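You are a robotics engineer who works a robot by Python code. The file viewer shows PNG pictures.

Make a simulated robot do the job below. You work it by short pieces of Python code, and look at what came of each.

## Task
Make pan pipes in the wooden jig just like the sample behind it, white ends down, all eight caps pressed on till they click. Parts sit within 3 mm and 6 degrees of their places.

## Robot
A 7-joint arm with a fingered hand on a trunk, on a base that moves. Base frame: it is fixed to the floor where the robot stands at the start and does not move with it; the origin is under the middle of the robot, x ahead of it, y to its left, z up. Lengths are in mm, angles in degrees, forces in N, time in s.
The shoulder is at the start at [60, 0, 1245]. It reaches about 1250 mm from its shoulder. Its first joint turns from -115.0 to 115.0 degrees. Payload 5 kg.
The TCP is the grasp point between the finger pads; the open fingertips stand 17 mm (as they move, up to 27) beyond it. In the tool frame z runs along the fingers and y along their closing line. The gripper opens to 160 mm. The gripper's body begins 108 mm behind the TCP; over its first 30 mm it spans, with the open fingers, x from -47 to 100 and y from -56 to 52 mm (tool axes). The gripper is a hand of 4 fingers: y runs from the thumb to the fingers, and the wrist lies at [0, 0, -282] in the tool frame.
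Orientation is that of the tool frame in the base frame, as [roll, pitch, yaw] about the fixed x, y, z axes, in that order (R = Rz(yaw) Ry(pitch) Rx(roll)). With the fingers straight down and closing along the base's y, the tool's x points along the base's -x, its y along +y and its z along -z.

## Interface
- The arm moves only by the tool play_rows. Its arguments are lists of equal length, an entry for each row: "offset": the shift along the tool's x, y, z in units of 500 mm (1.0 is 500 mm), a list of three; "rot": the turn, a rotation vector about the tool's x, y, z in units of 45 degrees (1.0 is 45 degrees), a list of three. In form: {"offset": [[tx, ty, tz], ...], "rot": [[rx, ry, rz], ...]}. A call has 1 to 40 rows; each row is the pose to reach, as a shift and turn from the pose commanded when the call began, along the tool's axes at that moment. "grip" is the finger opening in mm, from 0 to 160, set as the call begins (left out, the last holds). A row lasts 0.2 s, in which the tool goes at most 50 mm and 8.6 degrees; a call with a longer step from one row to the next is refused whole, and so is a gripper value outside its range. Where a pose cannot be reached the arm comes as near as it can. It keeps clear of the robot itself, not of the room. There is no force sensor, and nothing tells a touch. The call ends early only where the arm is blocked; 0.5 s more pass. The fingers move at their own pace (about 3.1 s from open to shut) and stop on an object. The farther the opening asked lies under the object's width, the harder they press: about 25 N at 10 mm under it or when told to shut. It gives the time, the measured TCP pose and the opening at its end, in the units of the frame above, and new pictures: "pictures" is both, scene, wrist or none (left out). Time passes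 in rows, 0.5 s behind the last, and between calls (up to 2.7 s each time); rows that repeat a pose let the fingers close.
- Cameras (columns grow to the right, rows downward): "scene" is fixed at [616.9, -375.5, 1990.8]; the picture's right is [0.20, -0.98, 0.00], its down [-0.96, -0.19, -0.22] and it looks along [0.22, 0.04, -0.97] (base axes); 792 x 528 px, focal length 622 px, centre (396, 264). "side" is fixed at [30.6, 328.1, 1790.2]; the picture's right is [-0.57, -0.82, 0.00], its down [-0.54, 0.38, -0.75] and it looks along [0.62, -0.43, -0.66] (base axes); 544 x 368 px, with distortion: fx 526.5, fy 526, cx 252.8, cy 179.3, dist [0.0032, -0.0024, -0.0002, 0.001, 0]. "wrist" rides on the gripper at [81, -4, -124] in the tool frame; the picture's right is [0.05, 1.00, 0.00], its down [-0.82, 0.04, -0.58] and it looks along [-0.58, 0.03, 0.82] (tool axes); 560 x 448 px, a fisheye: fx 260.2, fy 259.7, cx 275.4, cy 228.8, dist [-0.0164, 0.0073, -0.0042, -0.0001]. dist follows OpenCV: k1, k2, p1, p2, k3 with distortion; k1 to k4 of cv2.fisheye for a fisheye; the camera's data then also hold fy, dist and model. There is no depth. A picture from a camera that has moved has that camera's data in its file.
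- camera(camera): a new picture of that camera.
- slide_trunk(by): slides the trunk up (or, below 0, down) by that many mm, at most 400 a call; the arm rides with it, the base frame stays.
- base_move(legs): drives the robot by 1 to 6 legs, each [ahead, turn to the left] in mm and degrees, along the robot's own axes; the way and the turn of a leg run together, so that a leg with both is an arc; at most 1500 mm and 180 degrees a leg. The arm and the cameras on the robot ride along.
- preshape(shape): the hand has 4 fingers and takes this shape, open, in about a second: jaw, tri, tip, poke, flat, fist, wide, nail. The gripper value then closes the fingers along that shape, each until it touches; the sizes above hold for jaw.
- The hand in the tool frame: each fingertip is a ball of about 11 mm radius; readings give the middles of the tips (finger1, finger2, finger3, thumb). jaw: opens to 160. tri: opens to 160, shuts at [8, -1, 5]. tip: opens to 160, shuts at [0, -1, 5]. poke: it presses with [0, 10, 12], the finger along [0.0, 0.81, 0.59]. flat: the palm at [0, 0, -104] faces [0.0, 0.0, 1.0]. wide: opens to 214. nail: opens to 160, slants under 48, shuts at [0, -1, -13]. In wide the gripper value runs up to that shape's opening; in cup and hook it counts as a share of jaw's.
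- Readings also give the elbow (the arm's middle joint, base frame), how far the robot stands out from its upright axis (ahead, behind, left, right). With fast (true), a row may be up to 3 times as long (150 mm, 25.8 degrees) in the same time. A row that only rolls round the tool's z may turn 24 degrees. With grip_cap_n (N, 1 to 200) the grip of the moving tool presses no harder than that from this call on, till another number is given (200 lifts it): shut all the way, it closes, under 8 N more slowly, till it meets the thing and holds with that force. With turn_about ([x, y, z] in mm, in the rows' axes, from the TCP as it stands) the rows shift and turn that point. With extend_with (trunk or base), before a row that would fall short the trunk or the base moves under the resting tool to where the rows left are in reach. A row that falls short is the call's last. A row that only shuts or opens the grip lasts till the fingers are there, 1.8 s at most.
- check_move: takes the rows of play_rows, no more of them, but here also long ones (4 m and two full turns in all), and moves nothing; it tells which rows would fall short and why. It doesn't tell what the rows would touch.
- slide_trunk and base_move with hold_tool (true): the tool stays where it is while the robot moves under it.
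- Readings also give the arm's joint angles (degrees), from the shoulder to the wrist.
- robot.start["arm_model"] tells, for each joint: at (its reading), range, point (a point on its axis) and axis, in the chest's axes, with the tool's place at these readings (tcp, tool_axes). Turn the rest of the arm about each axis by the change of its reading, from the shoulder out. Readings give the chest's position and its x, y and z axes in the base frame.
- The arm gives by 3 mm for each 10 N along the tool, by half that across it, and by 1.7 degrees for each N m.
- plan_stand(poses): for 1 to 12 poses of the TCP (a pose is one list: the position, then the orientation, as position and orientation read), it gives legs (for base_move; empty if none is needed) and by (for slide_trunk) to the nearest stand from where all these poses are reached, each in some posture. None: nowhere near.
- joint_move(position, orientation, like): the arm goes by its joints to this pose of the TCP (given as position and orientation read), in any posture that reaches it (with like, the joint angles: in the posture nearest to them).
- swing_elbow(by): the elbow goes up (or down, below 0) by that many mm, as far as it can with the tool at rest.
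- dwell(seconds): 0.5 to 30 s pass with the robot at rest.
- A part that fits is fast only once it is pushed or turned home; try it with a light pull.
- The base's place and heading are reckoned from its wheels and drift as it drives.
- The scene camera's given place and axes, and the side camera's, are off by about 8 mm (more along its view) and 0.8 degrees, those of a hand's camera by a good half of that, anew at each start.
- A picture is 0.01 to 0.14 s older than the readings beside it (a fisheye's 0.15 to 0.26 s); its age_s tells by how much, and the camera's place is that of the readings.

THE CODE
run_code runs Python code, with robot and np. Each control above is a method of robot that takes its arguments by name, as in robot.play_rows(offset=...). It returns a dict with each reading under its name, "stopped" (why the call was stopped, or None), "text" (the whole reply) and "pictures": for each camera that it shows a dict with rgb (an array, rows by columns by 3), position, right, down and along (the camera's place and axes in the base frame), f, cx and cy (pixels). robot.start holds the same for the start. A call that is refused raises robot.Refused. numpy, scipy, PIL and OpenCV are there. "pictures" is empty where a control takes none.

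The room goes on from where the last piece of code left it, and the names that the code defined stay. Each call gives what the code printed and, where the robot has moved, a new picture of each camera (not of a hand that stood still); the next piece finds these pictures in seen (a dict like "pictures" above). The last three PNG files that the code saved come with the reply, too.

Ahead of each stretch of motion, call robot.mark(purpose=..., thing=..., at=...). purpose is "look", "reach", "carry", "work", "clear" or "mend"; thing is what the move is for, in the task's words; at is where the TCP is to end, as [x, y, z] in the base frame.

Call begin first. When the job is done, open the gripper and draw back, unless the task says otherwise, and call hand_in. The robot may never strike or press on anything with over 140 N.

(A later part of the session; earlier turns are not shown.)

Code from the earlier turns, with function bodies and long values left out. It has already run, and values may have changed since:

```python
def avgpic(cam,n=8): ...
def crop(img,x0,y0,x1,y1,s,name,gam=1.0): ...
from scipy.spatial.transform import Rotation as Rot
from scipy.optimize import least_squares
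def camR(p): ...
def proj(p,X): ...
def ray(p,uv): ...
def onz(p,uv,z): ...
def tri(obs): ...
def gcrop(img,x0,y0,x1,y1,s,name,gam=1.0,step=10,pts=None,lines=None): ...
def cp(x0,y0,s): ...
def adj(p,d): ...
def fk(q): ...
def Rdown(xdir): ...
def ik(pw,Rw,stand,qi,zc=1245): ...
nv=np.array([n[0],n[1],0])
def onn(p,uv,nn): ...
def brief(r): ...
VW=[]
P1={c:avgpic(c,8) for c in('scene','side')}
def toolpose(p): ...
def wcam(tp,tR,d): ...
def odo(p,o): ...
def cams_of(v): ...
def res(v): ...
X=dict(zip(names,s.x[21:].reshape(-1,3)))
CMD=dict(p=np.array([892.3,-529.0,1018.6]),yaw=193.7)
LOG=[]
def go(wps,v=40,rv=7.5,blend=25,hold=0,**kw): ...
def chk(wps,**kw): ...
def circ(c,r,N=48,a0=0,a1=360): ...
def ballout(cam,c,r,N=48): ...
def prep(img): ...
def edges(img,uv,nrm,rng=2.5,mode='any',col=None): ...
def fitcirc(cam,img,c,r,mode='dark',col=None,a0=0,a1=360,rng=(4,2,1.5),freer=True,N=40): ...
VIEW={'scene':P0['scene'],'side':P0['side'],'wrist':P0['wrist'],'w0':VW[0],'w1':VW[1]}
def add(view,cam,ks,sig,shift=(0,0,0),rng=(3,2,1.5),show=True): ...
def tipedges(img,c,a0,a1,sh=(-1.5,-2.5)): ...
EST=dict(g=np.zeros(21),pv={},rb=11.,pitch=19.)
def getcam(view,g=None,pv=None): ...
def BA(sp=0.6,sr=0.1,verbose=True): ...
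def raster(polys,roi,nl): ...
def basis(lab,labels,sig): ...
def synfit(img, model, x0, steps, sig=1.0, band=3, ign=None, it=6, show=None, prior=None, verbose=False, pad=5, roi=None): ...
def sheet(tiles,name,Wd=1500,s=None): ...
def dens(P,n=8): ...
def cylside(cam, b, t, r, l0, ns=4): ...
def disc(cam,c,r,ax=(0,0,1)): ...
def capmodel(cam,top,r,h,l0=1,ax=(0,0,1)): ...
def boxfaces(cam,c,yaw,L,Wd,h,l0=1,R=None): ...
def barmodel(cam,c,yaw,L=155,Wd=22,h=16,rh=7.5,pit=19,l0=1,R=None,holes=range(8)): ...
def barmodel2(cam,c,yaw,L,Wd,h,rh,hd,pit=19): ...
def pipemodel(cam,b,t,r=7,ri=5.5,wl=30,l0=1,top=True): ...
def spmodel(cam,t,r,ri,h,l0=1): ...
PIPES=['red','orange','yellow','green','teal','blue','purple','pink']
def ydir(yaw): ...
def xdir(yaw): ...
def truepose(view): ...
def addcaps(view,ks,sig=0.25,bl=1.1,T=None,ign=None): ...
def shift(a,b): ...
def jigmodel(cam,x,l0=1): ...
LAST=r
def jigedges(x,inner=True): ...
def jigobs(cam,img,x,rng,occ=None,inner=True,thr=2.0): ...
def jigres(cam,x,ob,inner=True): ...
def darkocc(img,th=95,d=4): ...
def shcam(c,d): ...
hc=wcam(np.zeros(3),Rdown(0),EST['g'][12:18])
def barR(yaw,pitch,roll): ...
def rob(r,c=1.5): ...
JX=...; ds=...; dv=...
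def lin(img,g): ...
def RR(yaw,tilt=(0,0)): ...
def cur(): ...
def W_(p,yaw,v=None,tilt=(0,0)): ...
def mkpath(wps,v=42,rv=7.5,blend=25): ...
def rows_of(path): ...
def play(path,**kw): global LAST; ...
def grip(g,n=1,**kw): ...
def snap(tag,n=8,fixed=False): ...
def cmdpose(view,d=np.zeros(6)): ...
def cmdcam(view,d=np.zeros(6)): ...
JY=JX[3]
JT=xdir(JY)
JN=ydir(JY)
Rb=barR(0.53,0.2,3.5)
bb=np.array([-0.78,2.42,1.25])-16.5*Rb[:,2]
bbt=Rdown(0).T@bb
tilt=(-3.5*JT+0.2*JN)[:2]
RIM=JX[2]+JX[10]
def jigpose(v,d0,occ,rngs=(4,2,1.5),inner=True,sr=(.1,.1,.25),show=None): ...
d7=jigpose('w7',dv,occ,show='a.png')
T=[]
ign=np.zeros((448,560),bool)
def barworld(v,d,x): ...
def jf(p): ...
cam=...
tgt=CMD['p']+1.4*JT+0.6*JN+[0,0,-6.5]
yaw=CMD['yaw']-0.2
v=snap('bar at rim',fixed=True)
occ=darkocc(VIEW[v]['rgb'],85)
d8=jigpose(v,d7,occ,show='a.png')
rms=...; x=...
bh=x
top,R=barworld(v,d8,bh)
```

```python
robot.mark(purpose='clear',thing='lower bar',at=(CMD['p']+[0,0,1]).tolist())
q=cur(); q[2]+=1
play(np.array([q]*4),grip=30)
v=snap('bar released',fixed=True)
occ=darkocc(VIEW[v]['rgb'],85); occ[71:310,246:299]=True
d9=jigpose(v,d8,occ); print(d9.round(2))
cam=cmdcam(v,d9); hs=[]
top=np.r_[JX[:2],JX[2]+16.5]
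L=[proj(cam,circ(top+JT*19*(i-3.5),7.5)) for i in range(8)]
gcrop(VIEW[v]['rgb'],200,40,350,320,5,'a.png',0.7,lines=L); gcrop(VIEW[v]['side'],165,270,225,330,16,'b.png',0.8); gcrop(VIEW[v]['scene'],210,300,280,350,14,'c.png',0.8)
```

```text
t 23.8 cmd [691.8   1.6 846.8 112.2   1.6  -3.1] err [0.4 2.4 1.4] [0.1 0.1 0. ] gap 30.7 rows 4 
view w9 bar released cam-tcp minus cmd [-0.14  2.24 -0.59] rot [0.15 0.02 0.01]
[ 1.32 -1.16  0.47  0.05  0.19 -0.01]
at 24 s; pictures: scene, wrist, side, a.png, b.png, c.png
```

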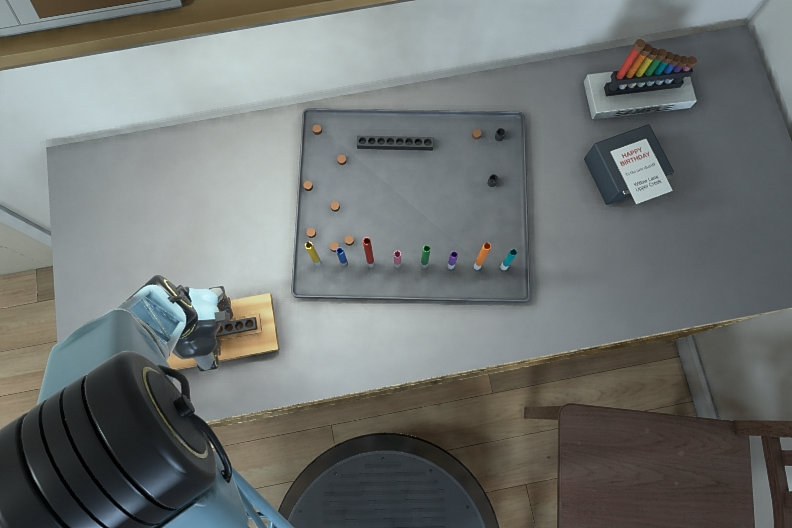

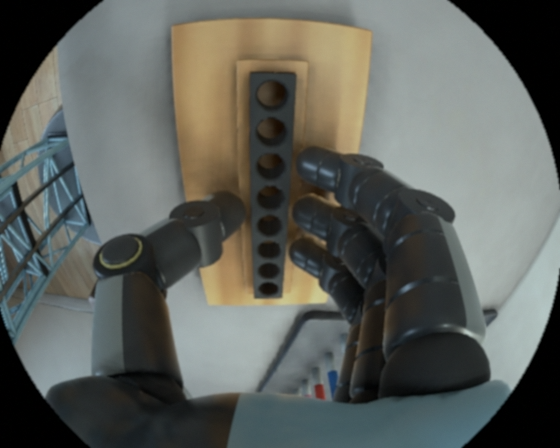

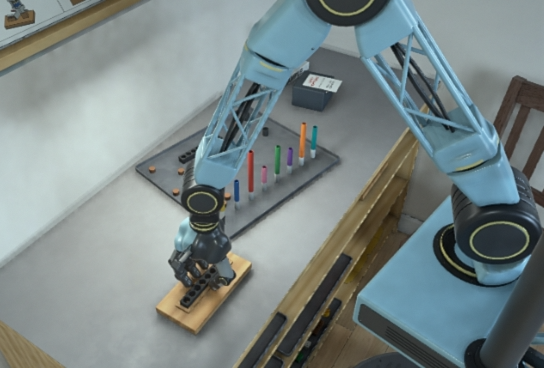

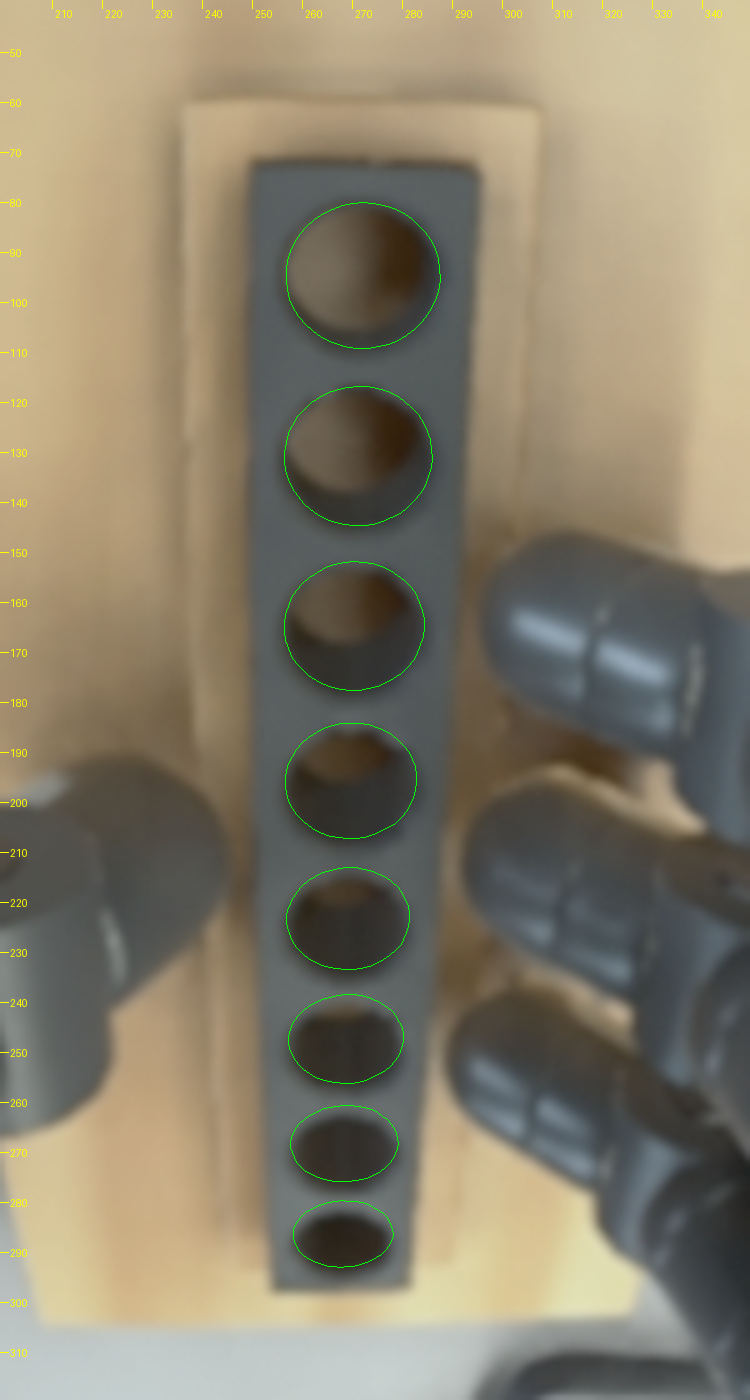

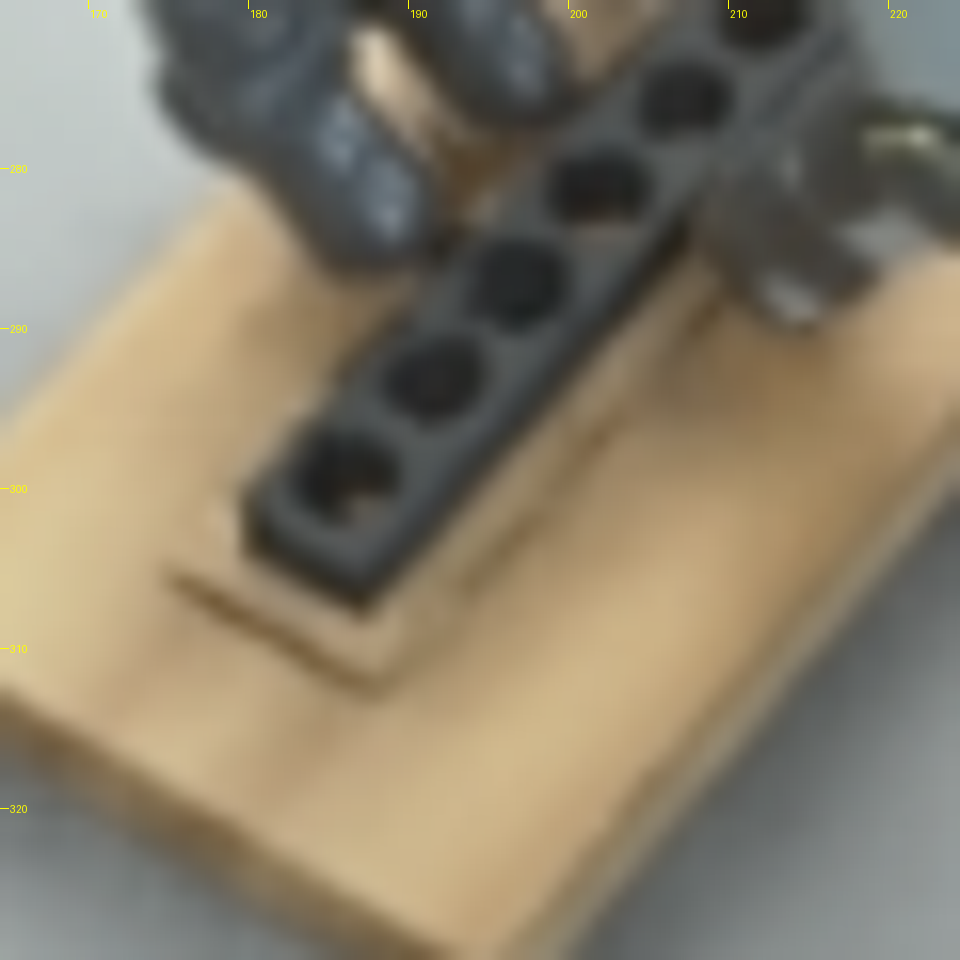

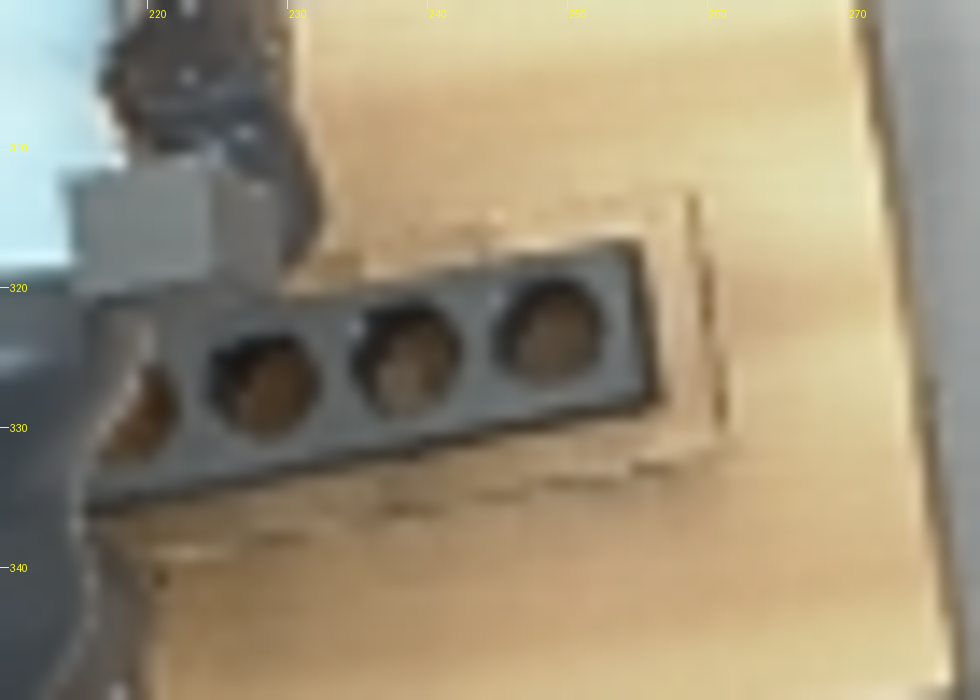

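```python
ign=np.zeros((448,560),bool); ign[140:285,288:]=True; ign[186:250,:250]=True
T=[]
x,sd,rms=synfit(lin(VIEW['w9']['rgb'],1.2),lambda x:barmodel(hc,x[:3],0,156.6,21.75,x[6],7.58,19,R=barR(x[3],x[4],x[5])),[-.5,2.5,-4,.6,0,3.5,16.6],[.2,.2,.3,.2,.3,.8,.5],sig=1,band=2,ign=ign,it=10,show=T); print(x.round(2),rms)
top,R=barworld('w9',d9,x); print('wrist: top',jf(top).round(2),np.degrees(Rot.from_matrix(R).as_euler('xyz')).round(2),JY)
cam=cmdcam('w9',d9); uv=[fitcirc(cam,VIEW['w9']['rgb'],top+R[:,0]*19*(i-3.5),7.5,'any',rng=(1.5,1))['uv'] for i in range(8)]
for nm,c2,holes in(('side',shcam(getcam('side'),ds),range(3,8)),('scene',getcam('scene'),range(0,3))):
    for i in holes:
        f=fitcirc(c2,VIEW['w9'][nm],top+R[:,0]*19*(i-3.5),7.5,'dark',rng=(1.5,1,1)); P,e=tri([(cam,uv[i]),(c2,f['uv'])]); print(nm,i,(jf(P)-[19*(i-3.5),0,0]).round(2),e)
sheet(T,'a.png',s=4)
```

```text
[-0.31  2.4  -4.22  0.86 -0.45  2.05 16.98] 4.27954252803364
wrist: top [-0.04 -0.29 18.79] [ -1.29  -0.77 113.06] 113.05746941431974
side 3 [-0.19 -0.31 18.07] [array([-0.4, -0.2]), array([-0.1, -0.1])]
side 4 [ 0.69 -0.12 19.56] [array([-0.4, -0.1]), array([-0.1, -0. ])]
side 5 [ 0.39 -0.41 18.8 ] [array([-0.4, -0.1]), array([-0.1, -0. ])]
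side 6 [-0.19 -0.13 17.58] [array([-0.2, -0.3]), array([-0., -0.])]
side 7 [ 0.63  0.19 20.87] [array([ 1. , -1.4]), array([ 0.4, -0.1])]
scene 0 [-0.35 -0.14 18.24] [array([-0.1,  0.1]), array([-0.,  0.])]
scene 1 [-0.27 -0.01 18.52] [array([0.1, 0.1]), array([-0. ,  0.1])]
scene 2 [-0.17 -0.07 18.63] [array([-0. ,  0.1]), array([-0. ,  0.1])]
at 24 s; pictures: a.png
```

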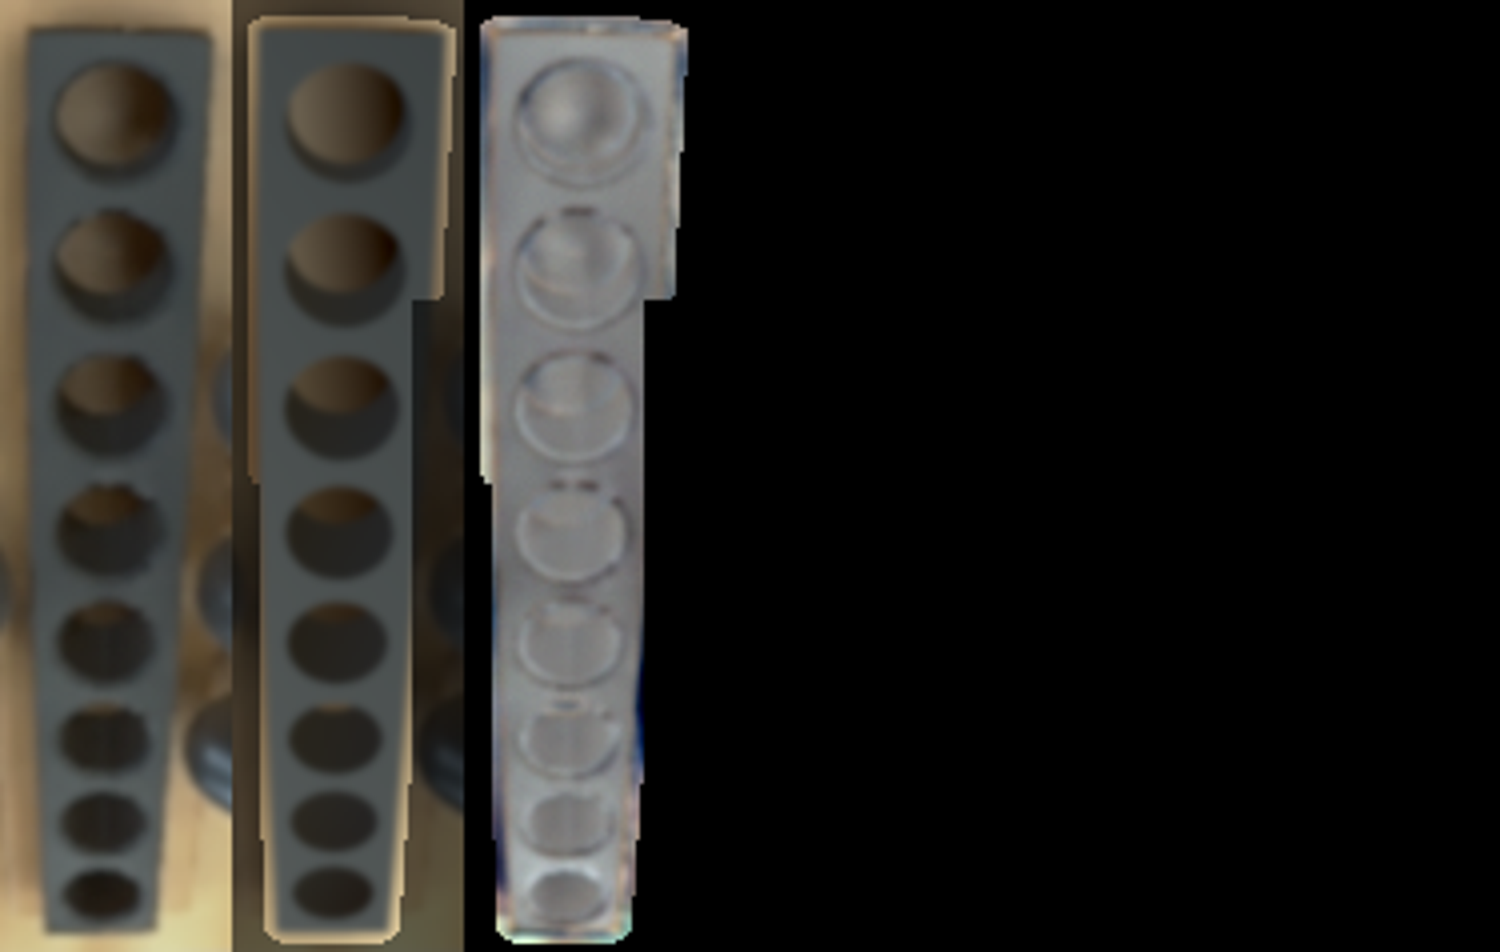

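```python
HB=np.r_[JX[:2]-0.1*JT[:2]-0.2*JN[:2],JX[2]+18.5]   # centre of the lower bar's top
def hole(i,z=None):   # i=0 red (left) ... 7 pink (right)
    p=HB+JT*19*(3.5-i)
    if z is not None: p=np.r_[p[:2],z]
    return p
robot.mark(purpose='clear',thing='lower bar',at=[720,-35,960])
go([W_(CMD['p']+[0,0,40],CMD['yaw'],30),W_([725,-35,975],113)])
robot.mark(purpose='reach',thing='spacer',at=[1103,-457,826])
r=robot.preshape(shape='tip'); LAST=r; print(r['text'])
```

```text
t 25.7 cmd [725. -35. 975. 113.   0.   0.] err [-0.2 -0.1  1. ] [ 0.2 -0.  -0. ] gap 30.5 rows 6 
time_s: 26.6
position: [724.8, -35.0, 976.0]
orientation: [179.9, -0.2, 113.0]
finger_gap: 159.2
shape: tip
fingertips: [[30.2, 113.2, -6.8], [0.5, 89.4, 7.5], [-29.9, 121.2, -12.3], [-0.8, -88.4, 7.1]]
joint angles: [-20.6, 20.2, 8.4, 121.1, -4.4, 38.8, 22.4]
elbow: [496.1, -263.5, 1590.9]
trunk travel left (down, up): [-490.0, 500.0]
robot x, y, heading: [266.9, -405.2, 13.5]
stands out: [674.0, 310.0, 356.0, 350.0]
chest position: [265.2, -403.9, 1136.3]
chest axes: [[0.9719, 0.2354, -0.0001], [-0.2354, 0.9719, -0.0002], [0.0, 0.0002, 1.0]]
at 27 s; pictures: scene, wrist, side
```

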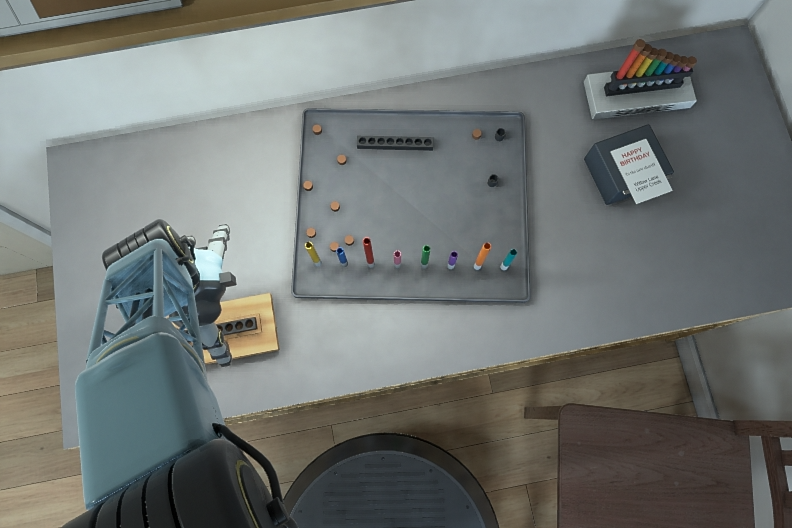

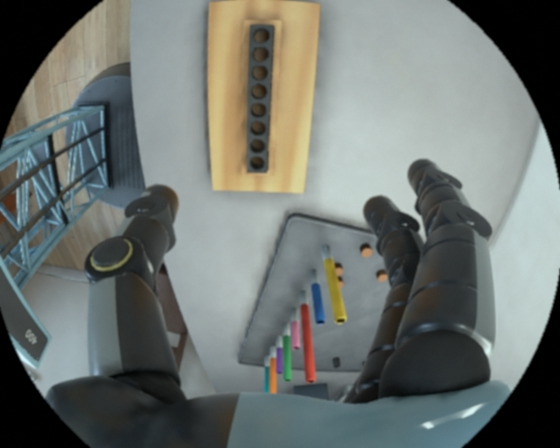

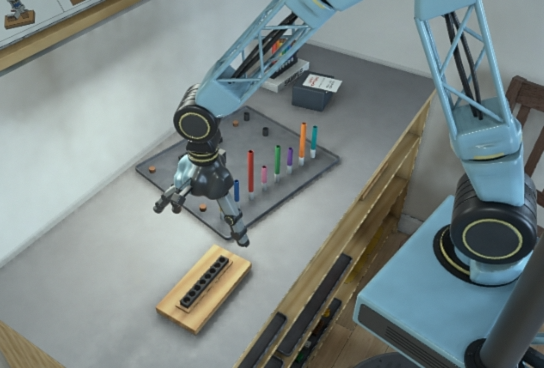

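```python
def handpts(g,shape='tip',held=None):
    P=[]
    def link(a,b,r):
        for t in np.linspace(0,1,6): P.append(np.r_[np.array(a)*(1-t)+np.array(b)*t,r])
    yt=g/2+11; ky=max(72,yt*0.9)
    for x_ in (0,) if shape!='jaw' else (-30,0,30):
        link((x_,yt,7),(x_,(yt+ky)/2+6,-14),12.5); link((x_,(yt+ky)/2+6,-14),(x_,ky,-42),15); link((x_,ky,-42),(x_,42,-112),16)
    if shape!='jaw':
        for x_ in(-30,30): link((x_,122,-11),(x_,42,-112),15)
    link((0,-yt,7),(0,-(yt+ky)/2-4,-10),13); link((0,-(yt+ky)/2-4,-10),(0,-ky-4,-38),17); link((0,-ky-4,-38),(0,-42,-112),18)
    for x_ in(-30,-10,10,30):
        for y_ in(-36,-12,12,36): P.append([x_,y_,-124,20])
    link((50,0,-125),(85,-4,-125),18); link((0,0,-170),(0,0,-282),55)
    if held is not None: P+=list(held)
    return np.array(P,float)
STAND={k:(X[k][0],X[k][1],7,X[k][2]) for k in PIPES}
def clear(wps,g,shape='tip',held=None,skip=(),**kw):
    path=np.vstack([cur(),mkpath(wps,**kw)]); t=np.linspace(0,len(path)-1,len(path)*5); path=np.stack([np.interp(t,np.arange(len(path)),path[:,k]) for k in range(6)],1); best={}
    for gg in np.atleast_1d(g):
        H=handpts(gg,shape,held)
        for q in path:
            Pw=q[:3]+H[:,:3]@RR(q[3],q[4:6]).T
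            for k,(x_,y_,r_,z_) in STAND.items():
                if k in skip: continue
                d=np.hypot(np.maximum(np.hypot(Pw[:,0]-x_,Pw[:,1]-y_)-r_,0),np.maximum(Pw[:,2]-z_,0))-H[:,3]; best[k]=min(best.get(k,1e9),d.min())
            best['wall']=min(best.get('wall',1e9),(1095-Pw@nv-H[:,3]).min())
            best['shelf']=min(best.get('shelf',1e9),(np.hypot(np.maximum(865-Pw@nv,0),np.maximum(1360-Pw[:,2],0))-H[:,3]).min())
    out={k:round(v) for k,v in sorted(best.items(),key=lambda a:a[1])[:4]}; print('clearance',out); return min(best.values())
s2=X['s2'].copy()
wp=[W_([850,-110,1002],113),W_([1020,-250,990],113),W_([s2[0],s2[1]+10,885],113),W_([s2[0],s2[1],858],113,20)]
c=clear(wp,[34,100],blend=50); chk(wp,blend=50)
if c>12:
    r=go(wp,blend=50,grip=34,hold=2); print(r['fingertips'])
    v=snap('over s2'); cam=cmdcam(v)
    gcrop(VIEW[v]['rgb'],190,120,370,300,7,'a.png',0.6,lines=[proj(cam,circ(s2,9.3)),proj(cam,circ(s2-[0,0,23],9.3))]+[proj(cam,ballout(cam,CMD['p']+RR(113)@np.array(c_),11)) for c_ in (r['fingertips'][1],r['fingertips'][3])])
```

```text
clearance {'red': 20, 'shelf': 40, 'yellow': 44, 'green': 64}
every row is in reach
fingertips at the last pose, as now bent (base frame): [[1196.0, -383.0, 866.0], [1185.0, -421.0, 852.0], [1226.0, -436.0, 871.0], [1022.0, -490.0, 853.0]]
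t 30.8 cmd [1103. -457.  858.  113.    0.    0.] err [-1.1  2.4  0.4] [0.2 0.1 0. ] gap 33.2 rows 20 
[[30.1, 122.0, -13.6], [-0.7, 27.4, 5.8], [-29.6, 125.1, -14.0], [-0.4, -30.8, 3.8]]
view w10 over s2 cam-tcp minus cmd [-0.75  2.38 -0.3 ] rot [ 0.16 -0.    0.11]
at 31 s; pictures: scene, wrist, side, a.png
```

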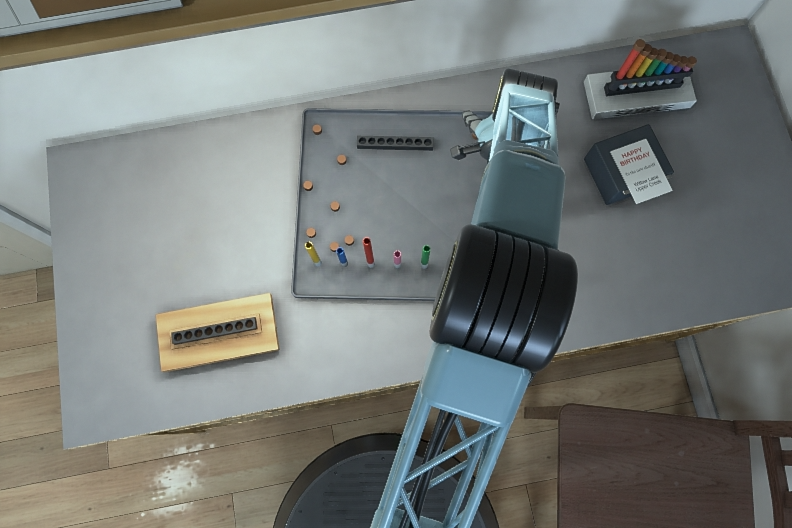

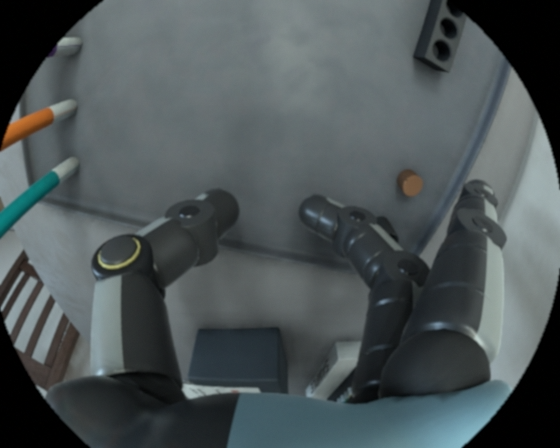

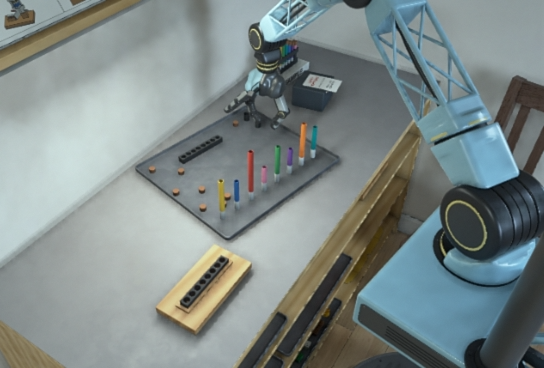

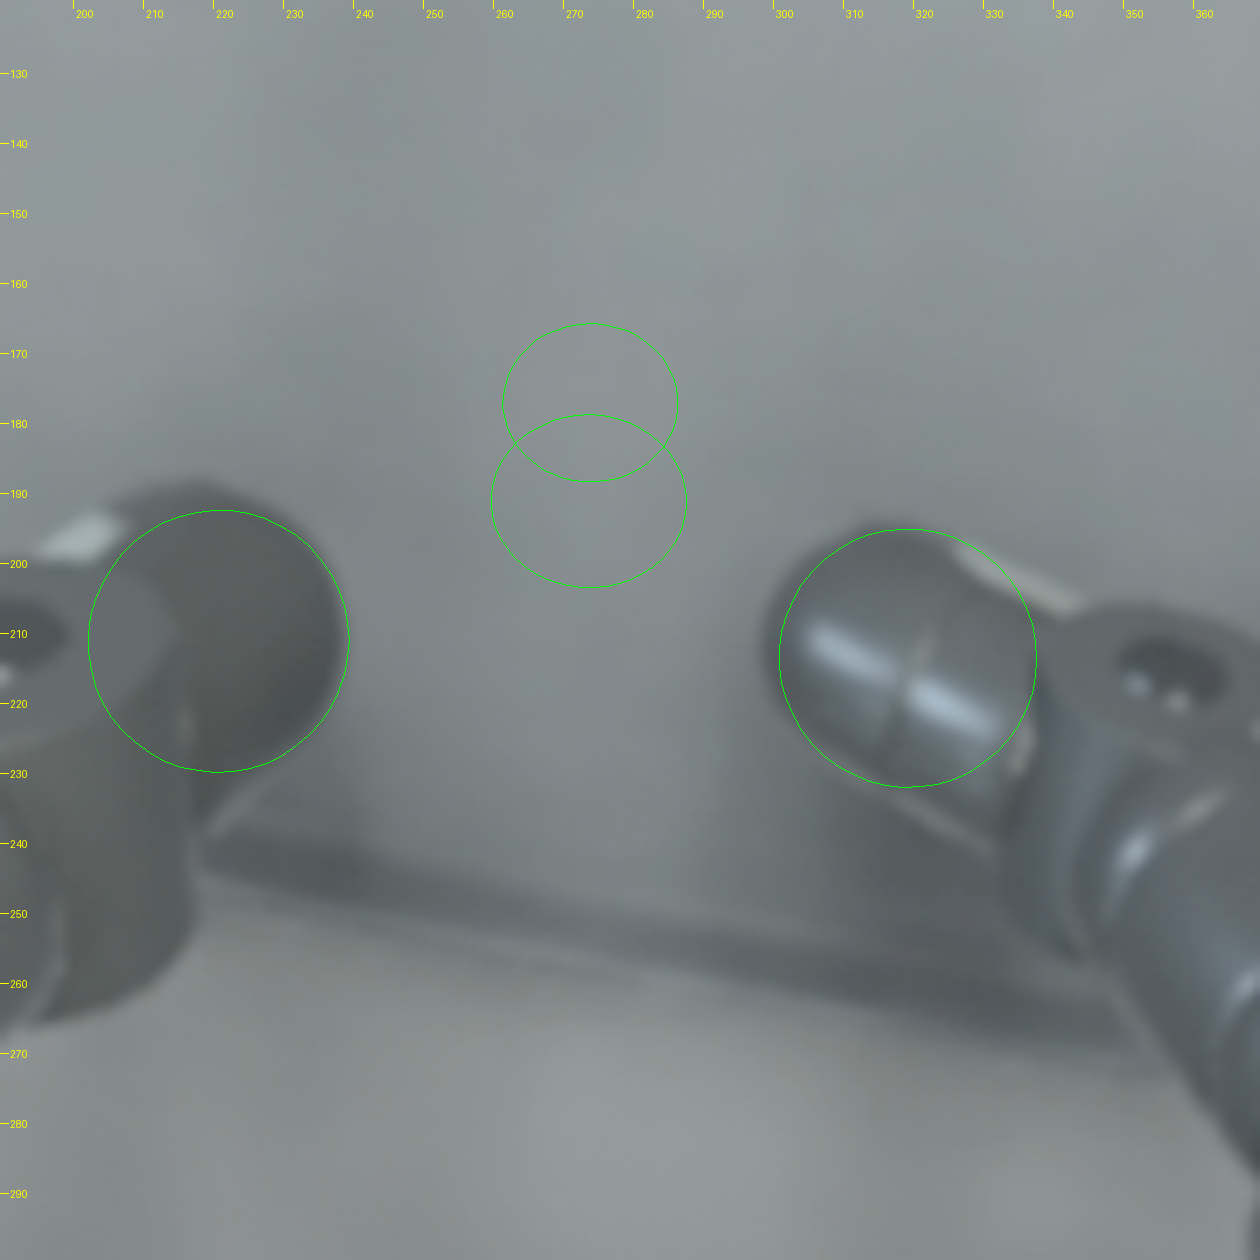

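```python
sd_=avgpic('side',6)['rgb']; sc_=avgpic('scene',4)['rgb']; cs=getcam('side')
gcrop(sd_,205,75,335,175,10,'a.png',0.7,pts=proj(cs,[X['s1'],X['s2']]))
gcrop(P1['side']['rgb'],205,75,335,175,10,'b.png',0.7,pts=proj(cs,[X['s1'],X['s2']]))
cam=cmdcam('w10')
gcrop(VIEW['w10']['rgb'],0,0,560,448,3,'c.png',0.7,step=50,lines=[proj(cam,circ(X[k],9)) for k in('s1','s2','c8','A7','A6')])
print(X['s1'],X['s2'])
```

```text
[1205.55724424 -453.48344848  827.81476176] [1103.04285627 -457.0445047   827.81527653]
at 31 s; pictures: a.png, b.png, c.png
```

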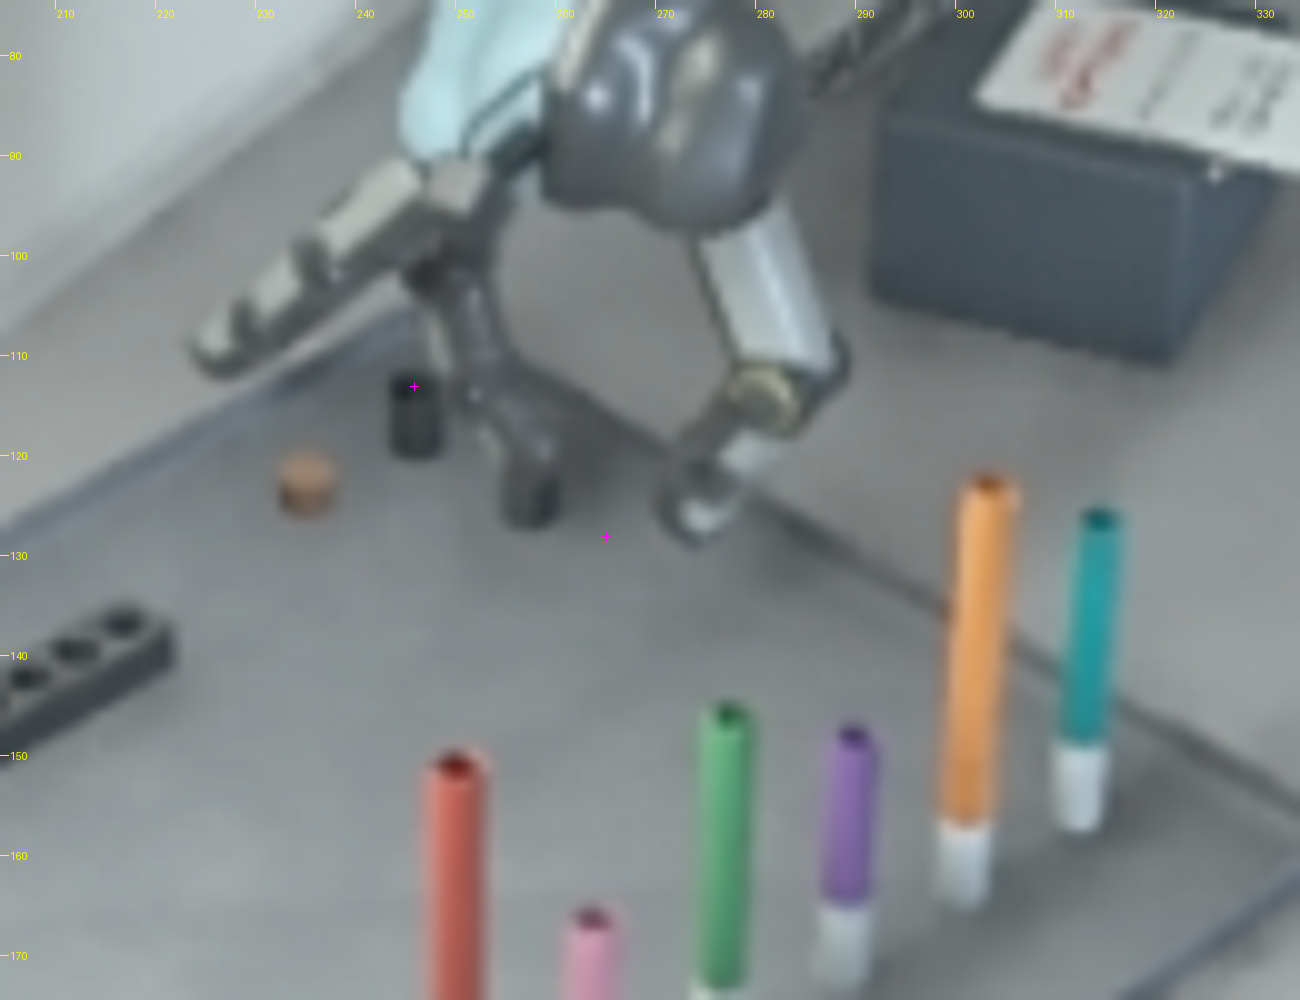

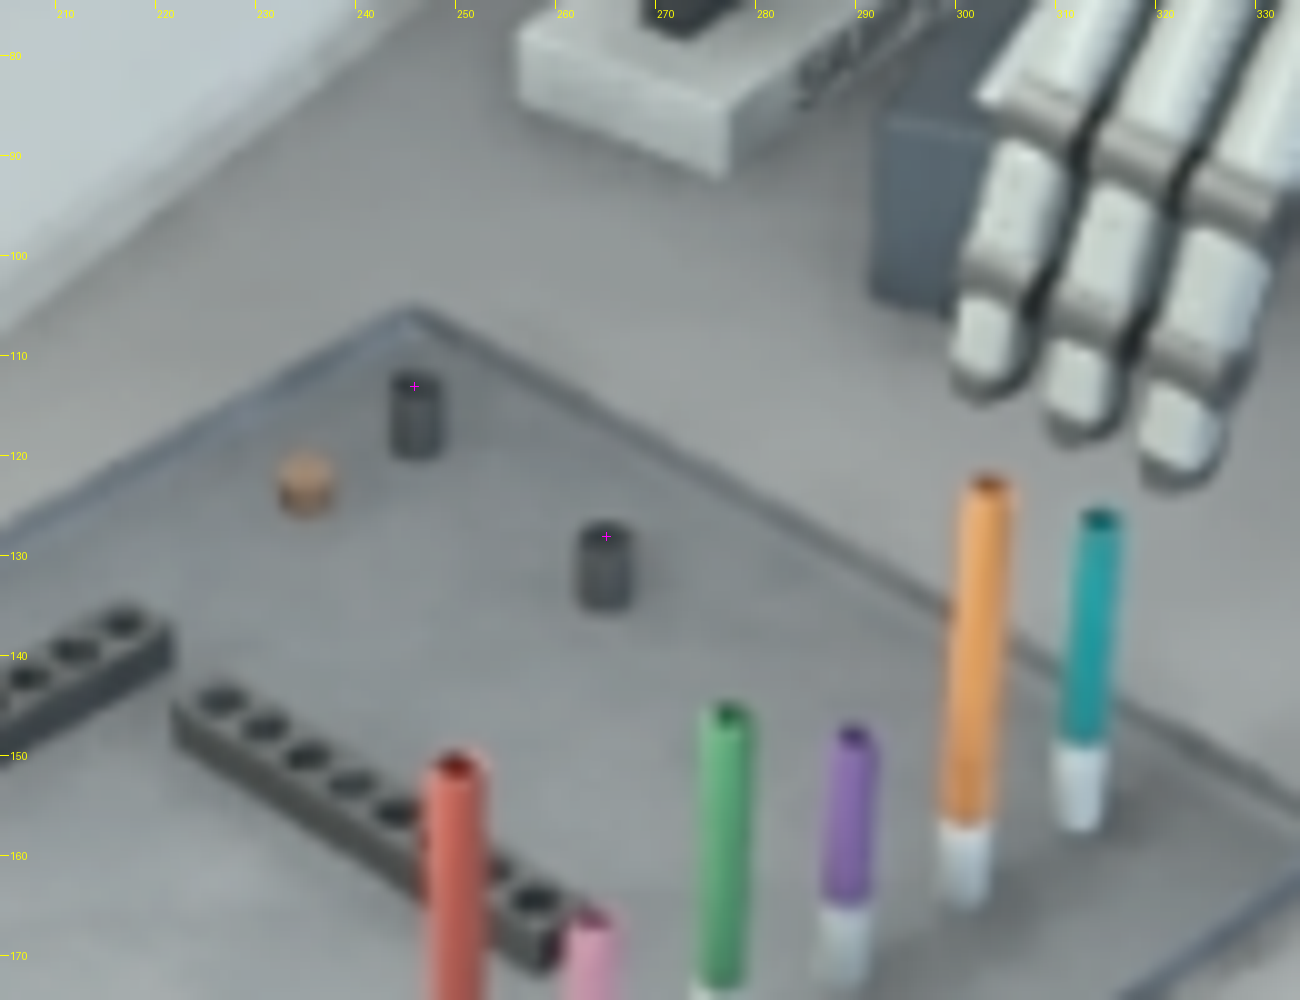

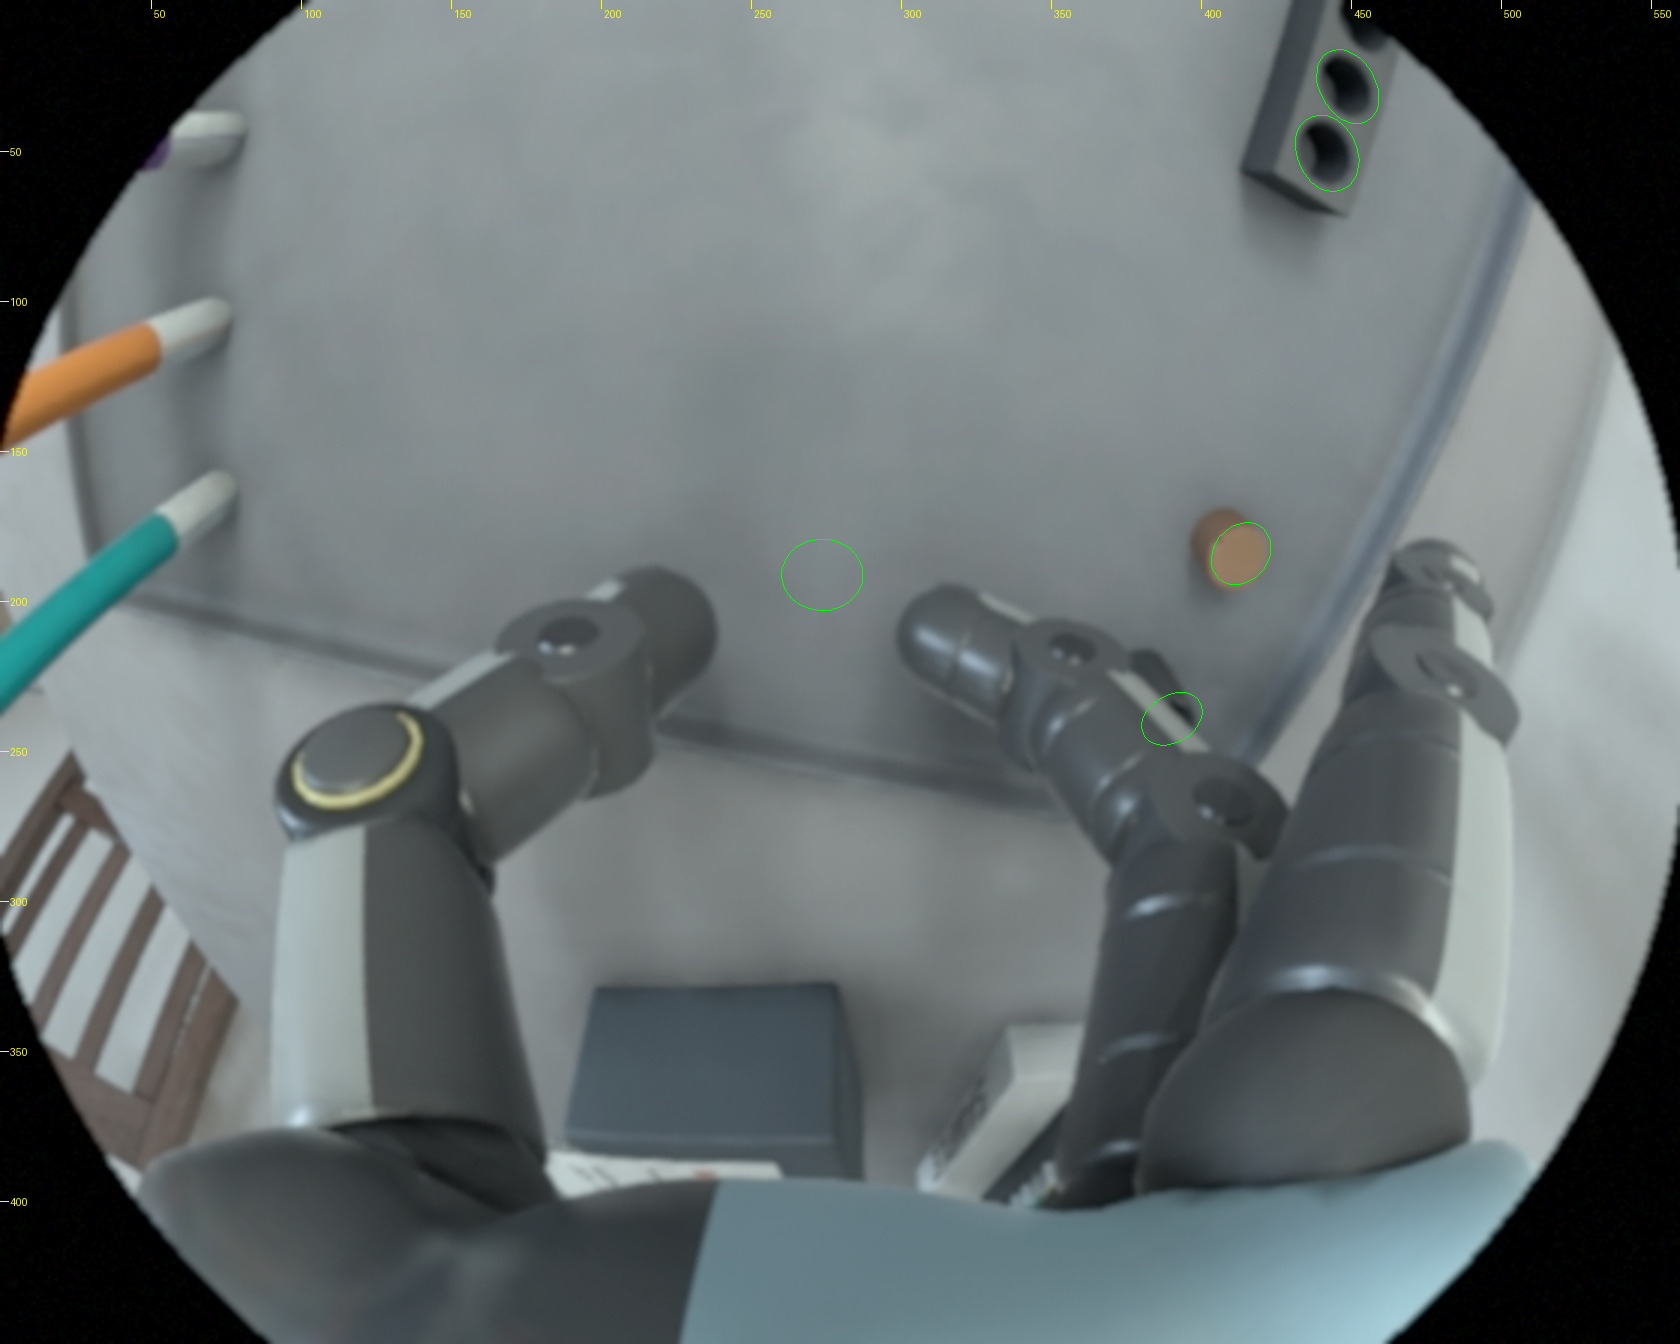

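```python
def spfit(cam,img,t,sig,ign=None,T=None,h=23,it=8):
    return synfit(img,lambda x:spmodel(cam,[x[0],x[1],t[2]],9.3,7.7,h),t[:2],[.4,.4],sig=sig,show=T,band=2,ign=ign,it=it)
T=[]
x0,_,_=spfit(cs,P1['side']['rgb'],X['s2'],0.8,T=T)
uv0=proj(cs,[[x0[0],x0[1],805]])[0]; g_=onz(cs,uv0+[257.5-265,127.3-135.6],805)[0]; print(x0,g_)
ign=np.zeros(sd_.shape[:2],bool); ign[:122]=True
x1,s1_,_=spfit(cs,sd_,np.r_[g_[:2],X['s2'][2]],0.8,ign,T); print(x1,s1_, x1-x0)
sheet(T,'a.png')
s2n=np.r_[X['s2'][:2]+x1-x0,X['s2'][2]]; print(s2n, Rdown(113).T@(s2n-CMD['p']))
gcrop(VIEW['w10']['rgb'],270,160,420,290,8,'b.png',0.6,lines=[proj(cam,circ(s2n,9.3)),proj(cam,circ(s2n-[0,0,23],9.3))])
d=np.abs(sc_.astype(float)/sc_.mean()-P1['scene']['rgb']/P1['scene']['rgb'].mean()).mean(2)
gcrop(sc_,280,70,560,310,5,'c.png',0.8,step=20,pts=proj(getcam('scene'),[X[k] for k in X if k[0] in 'cA' or k in PIPES]+[s2n]))
```

```text
[1102.48235298 -456.76313703] [1152.61208929 -462.60226356  805.        ]
[1152.22190983 -463.72324558] [0.63856631 0.60423796] [49.73955686 -6.96010856]
[1152.78241312 -464.00461326  827.81527653] [-25.84160689  43.06597242  30.18472347]
at 31 s; pictures: a.png, b.png, c.png
```

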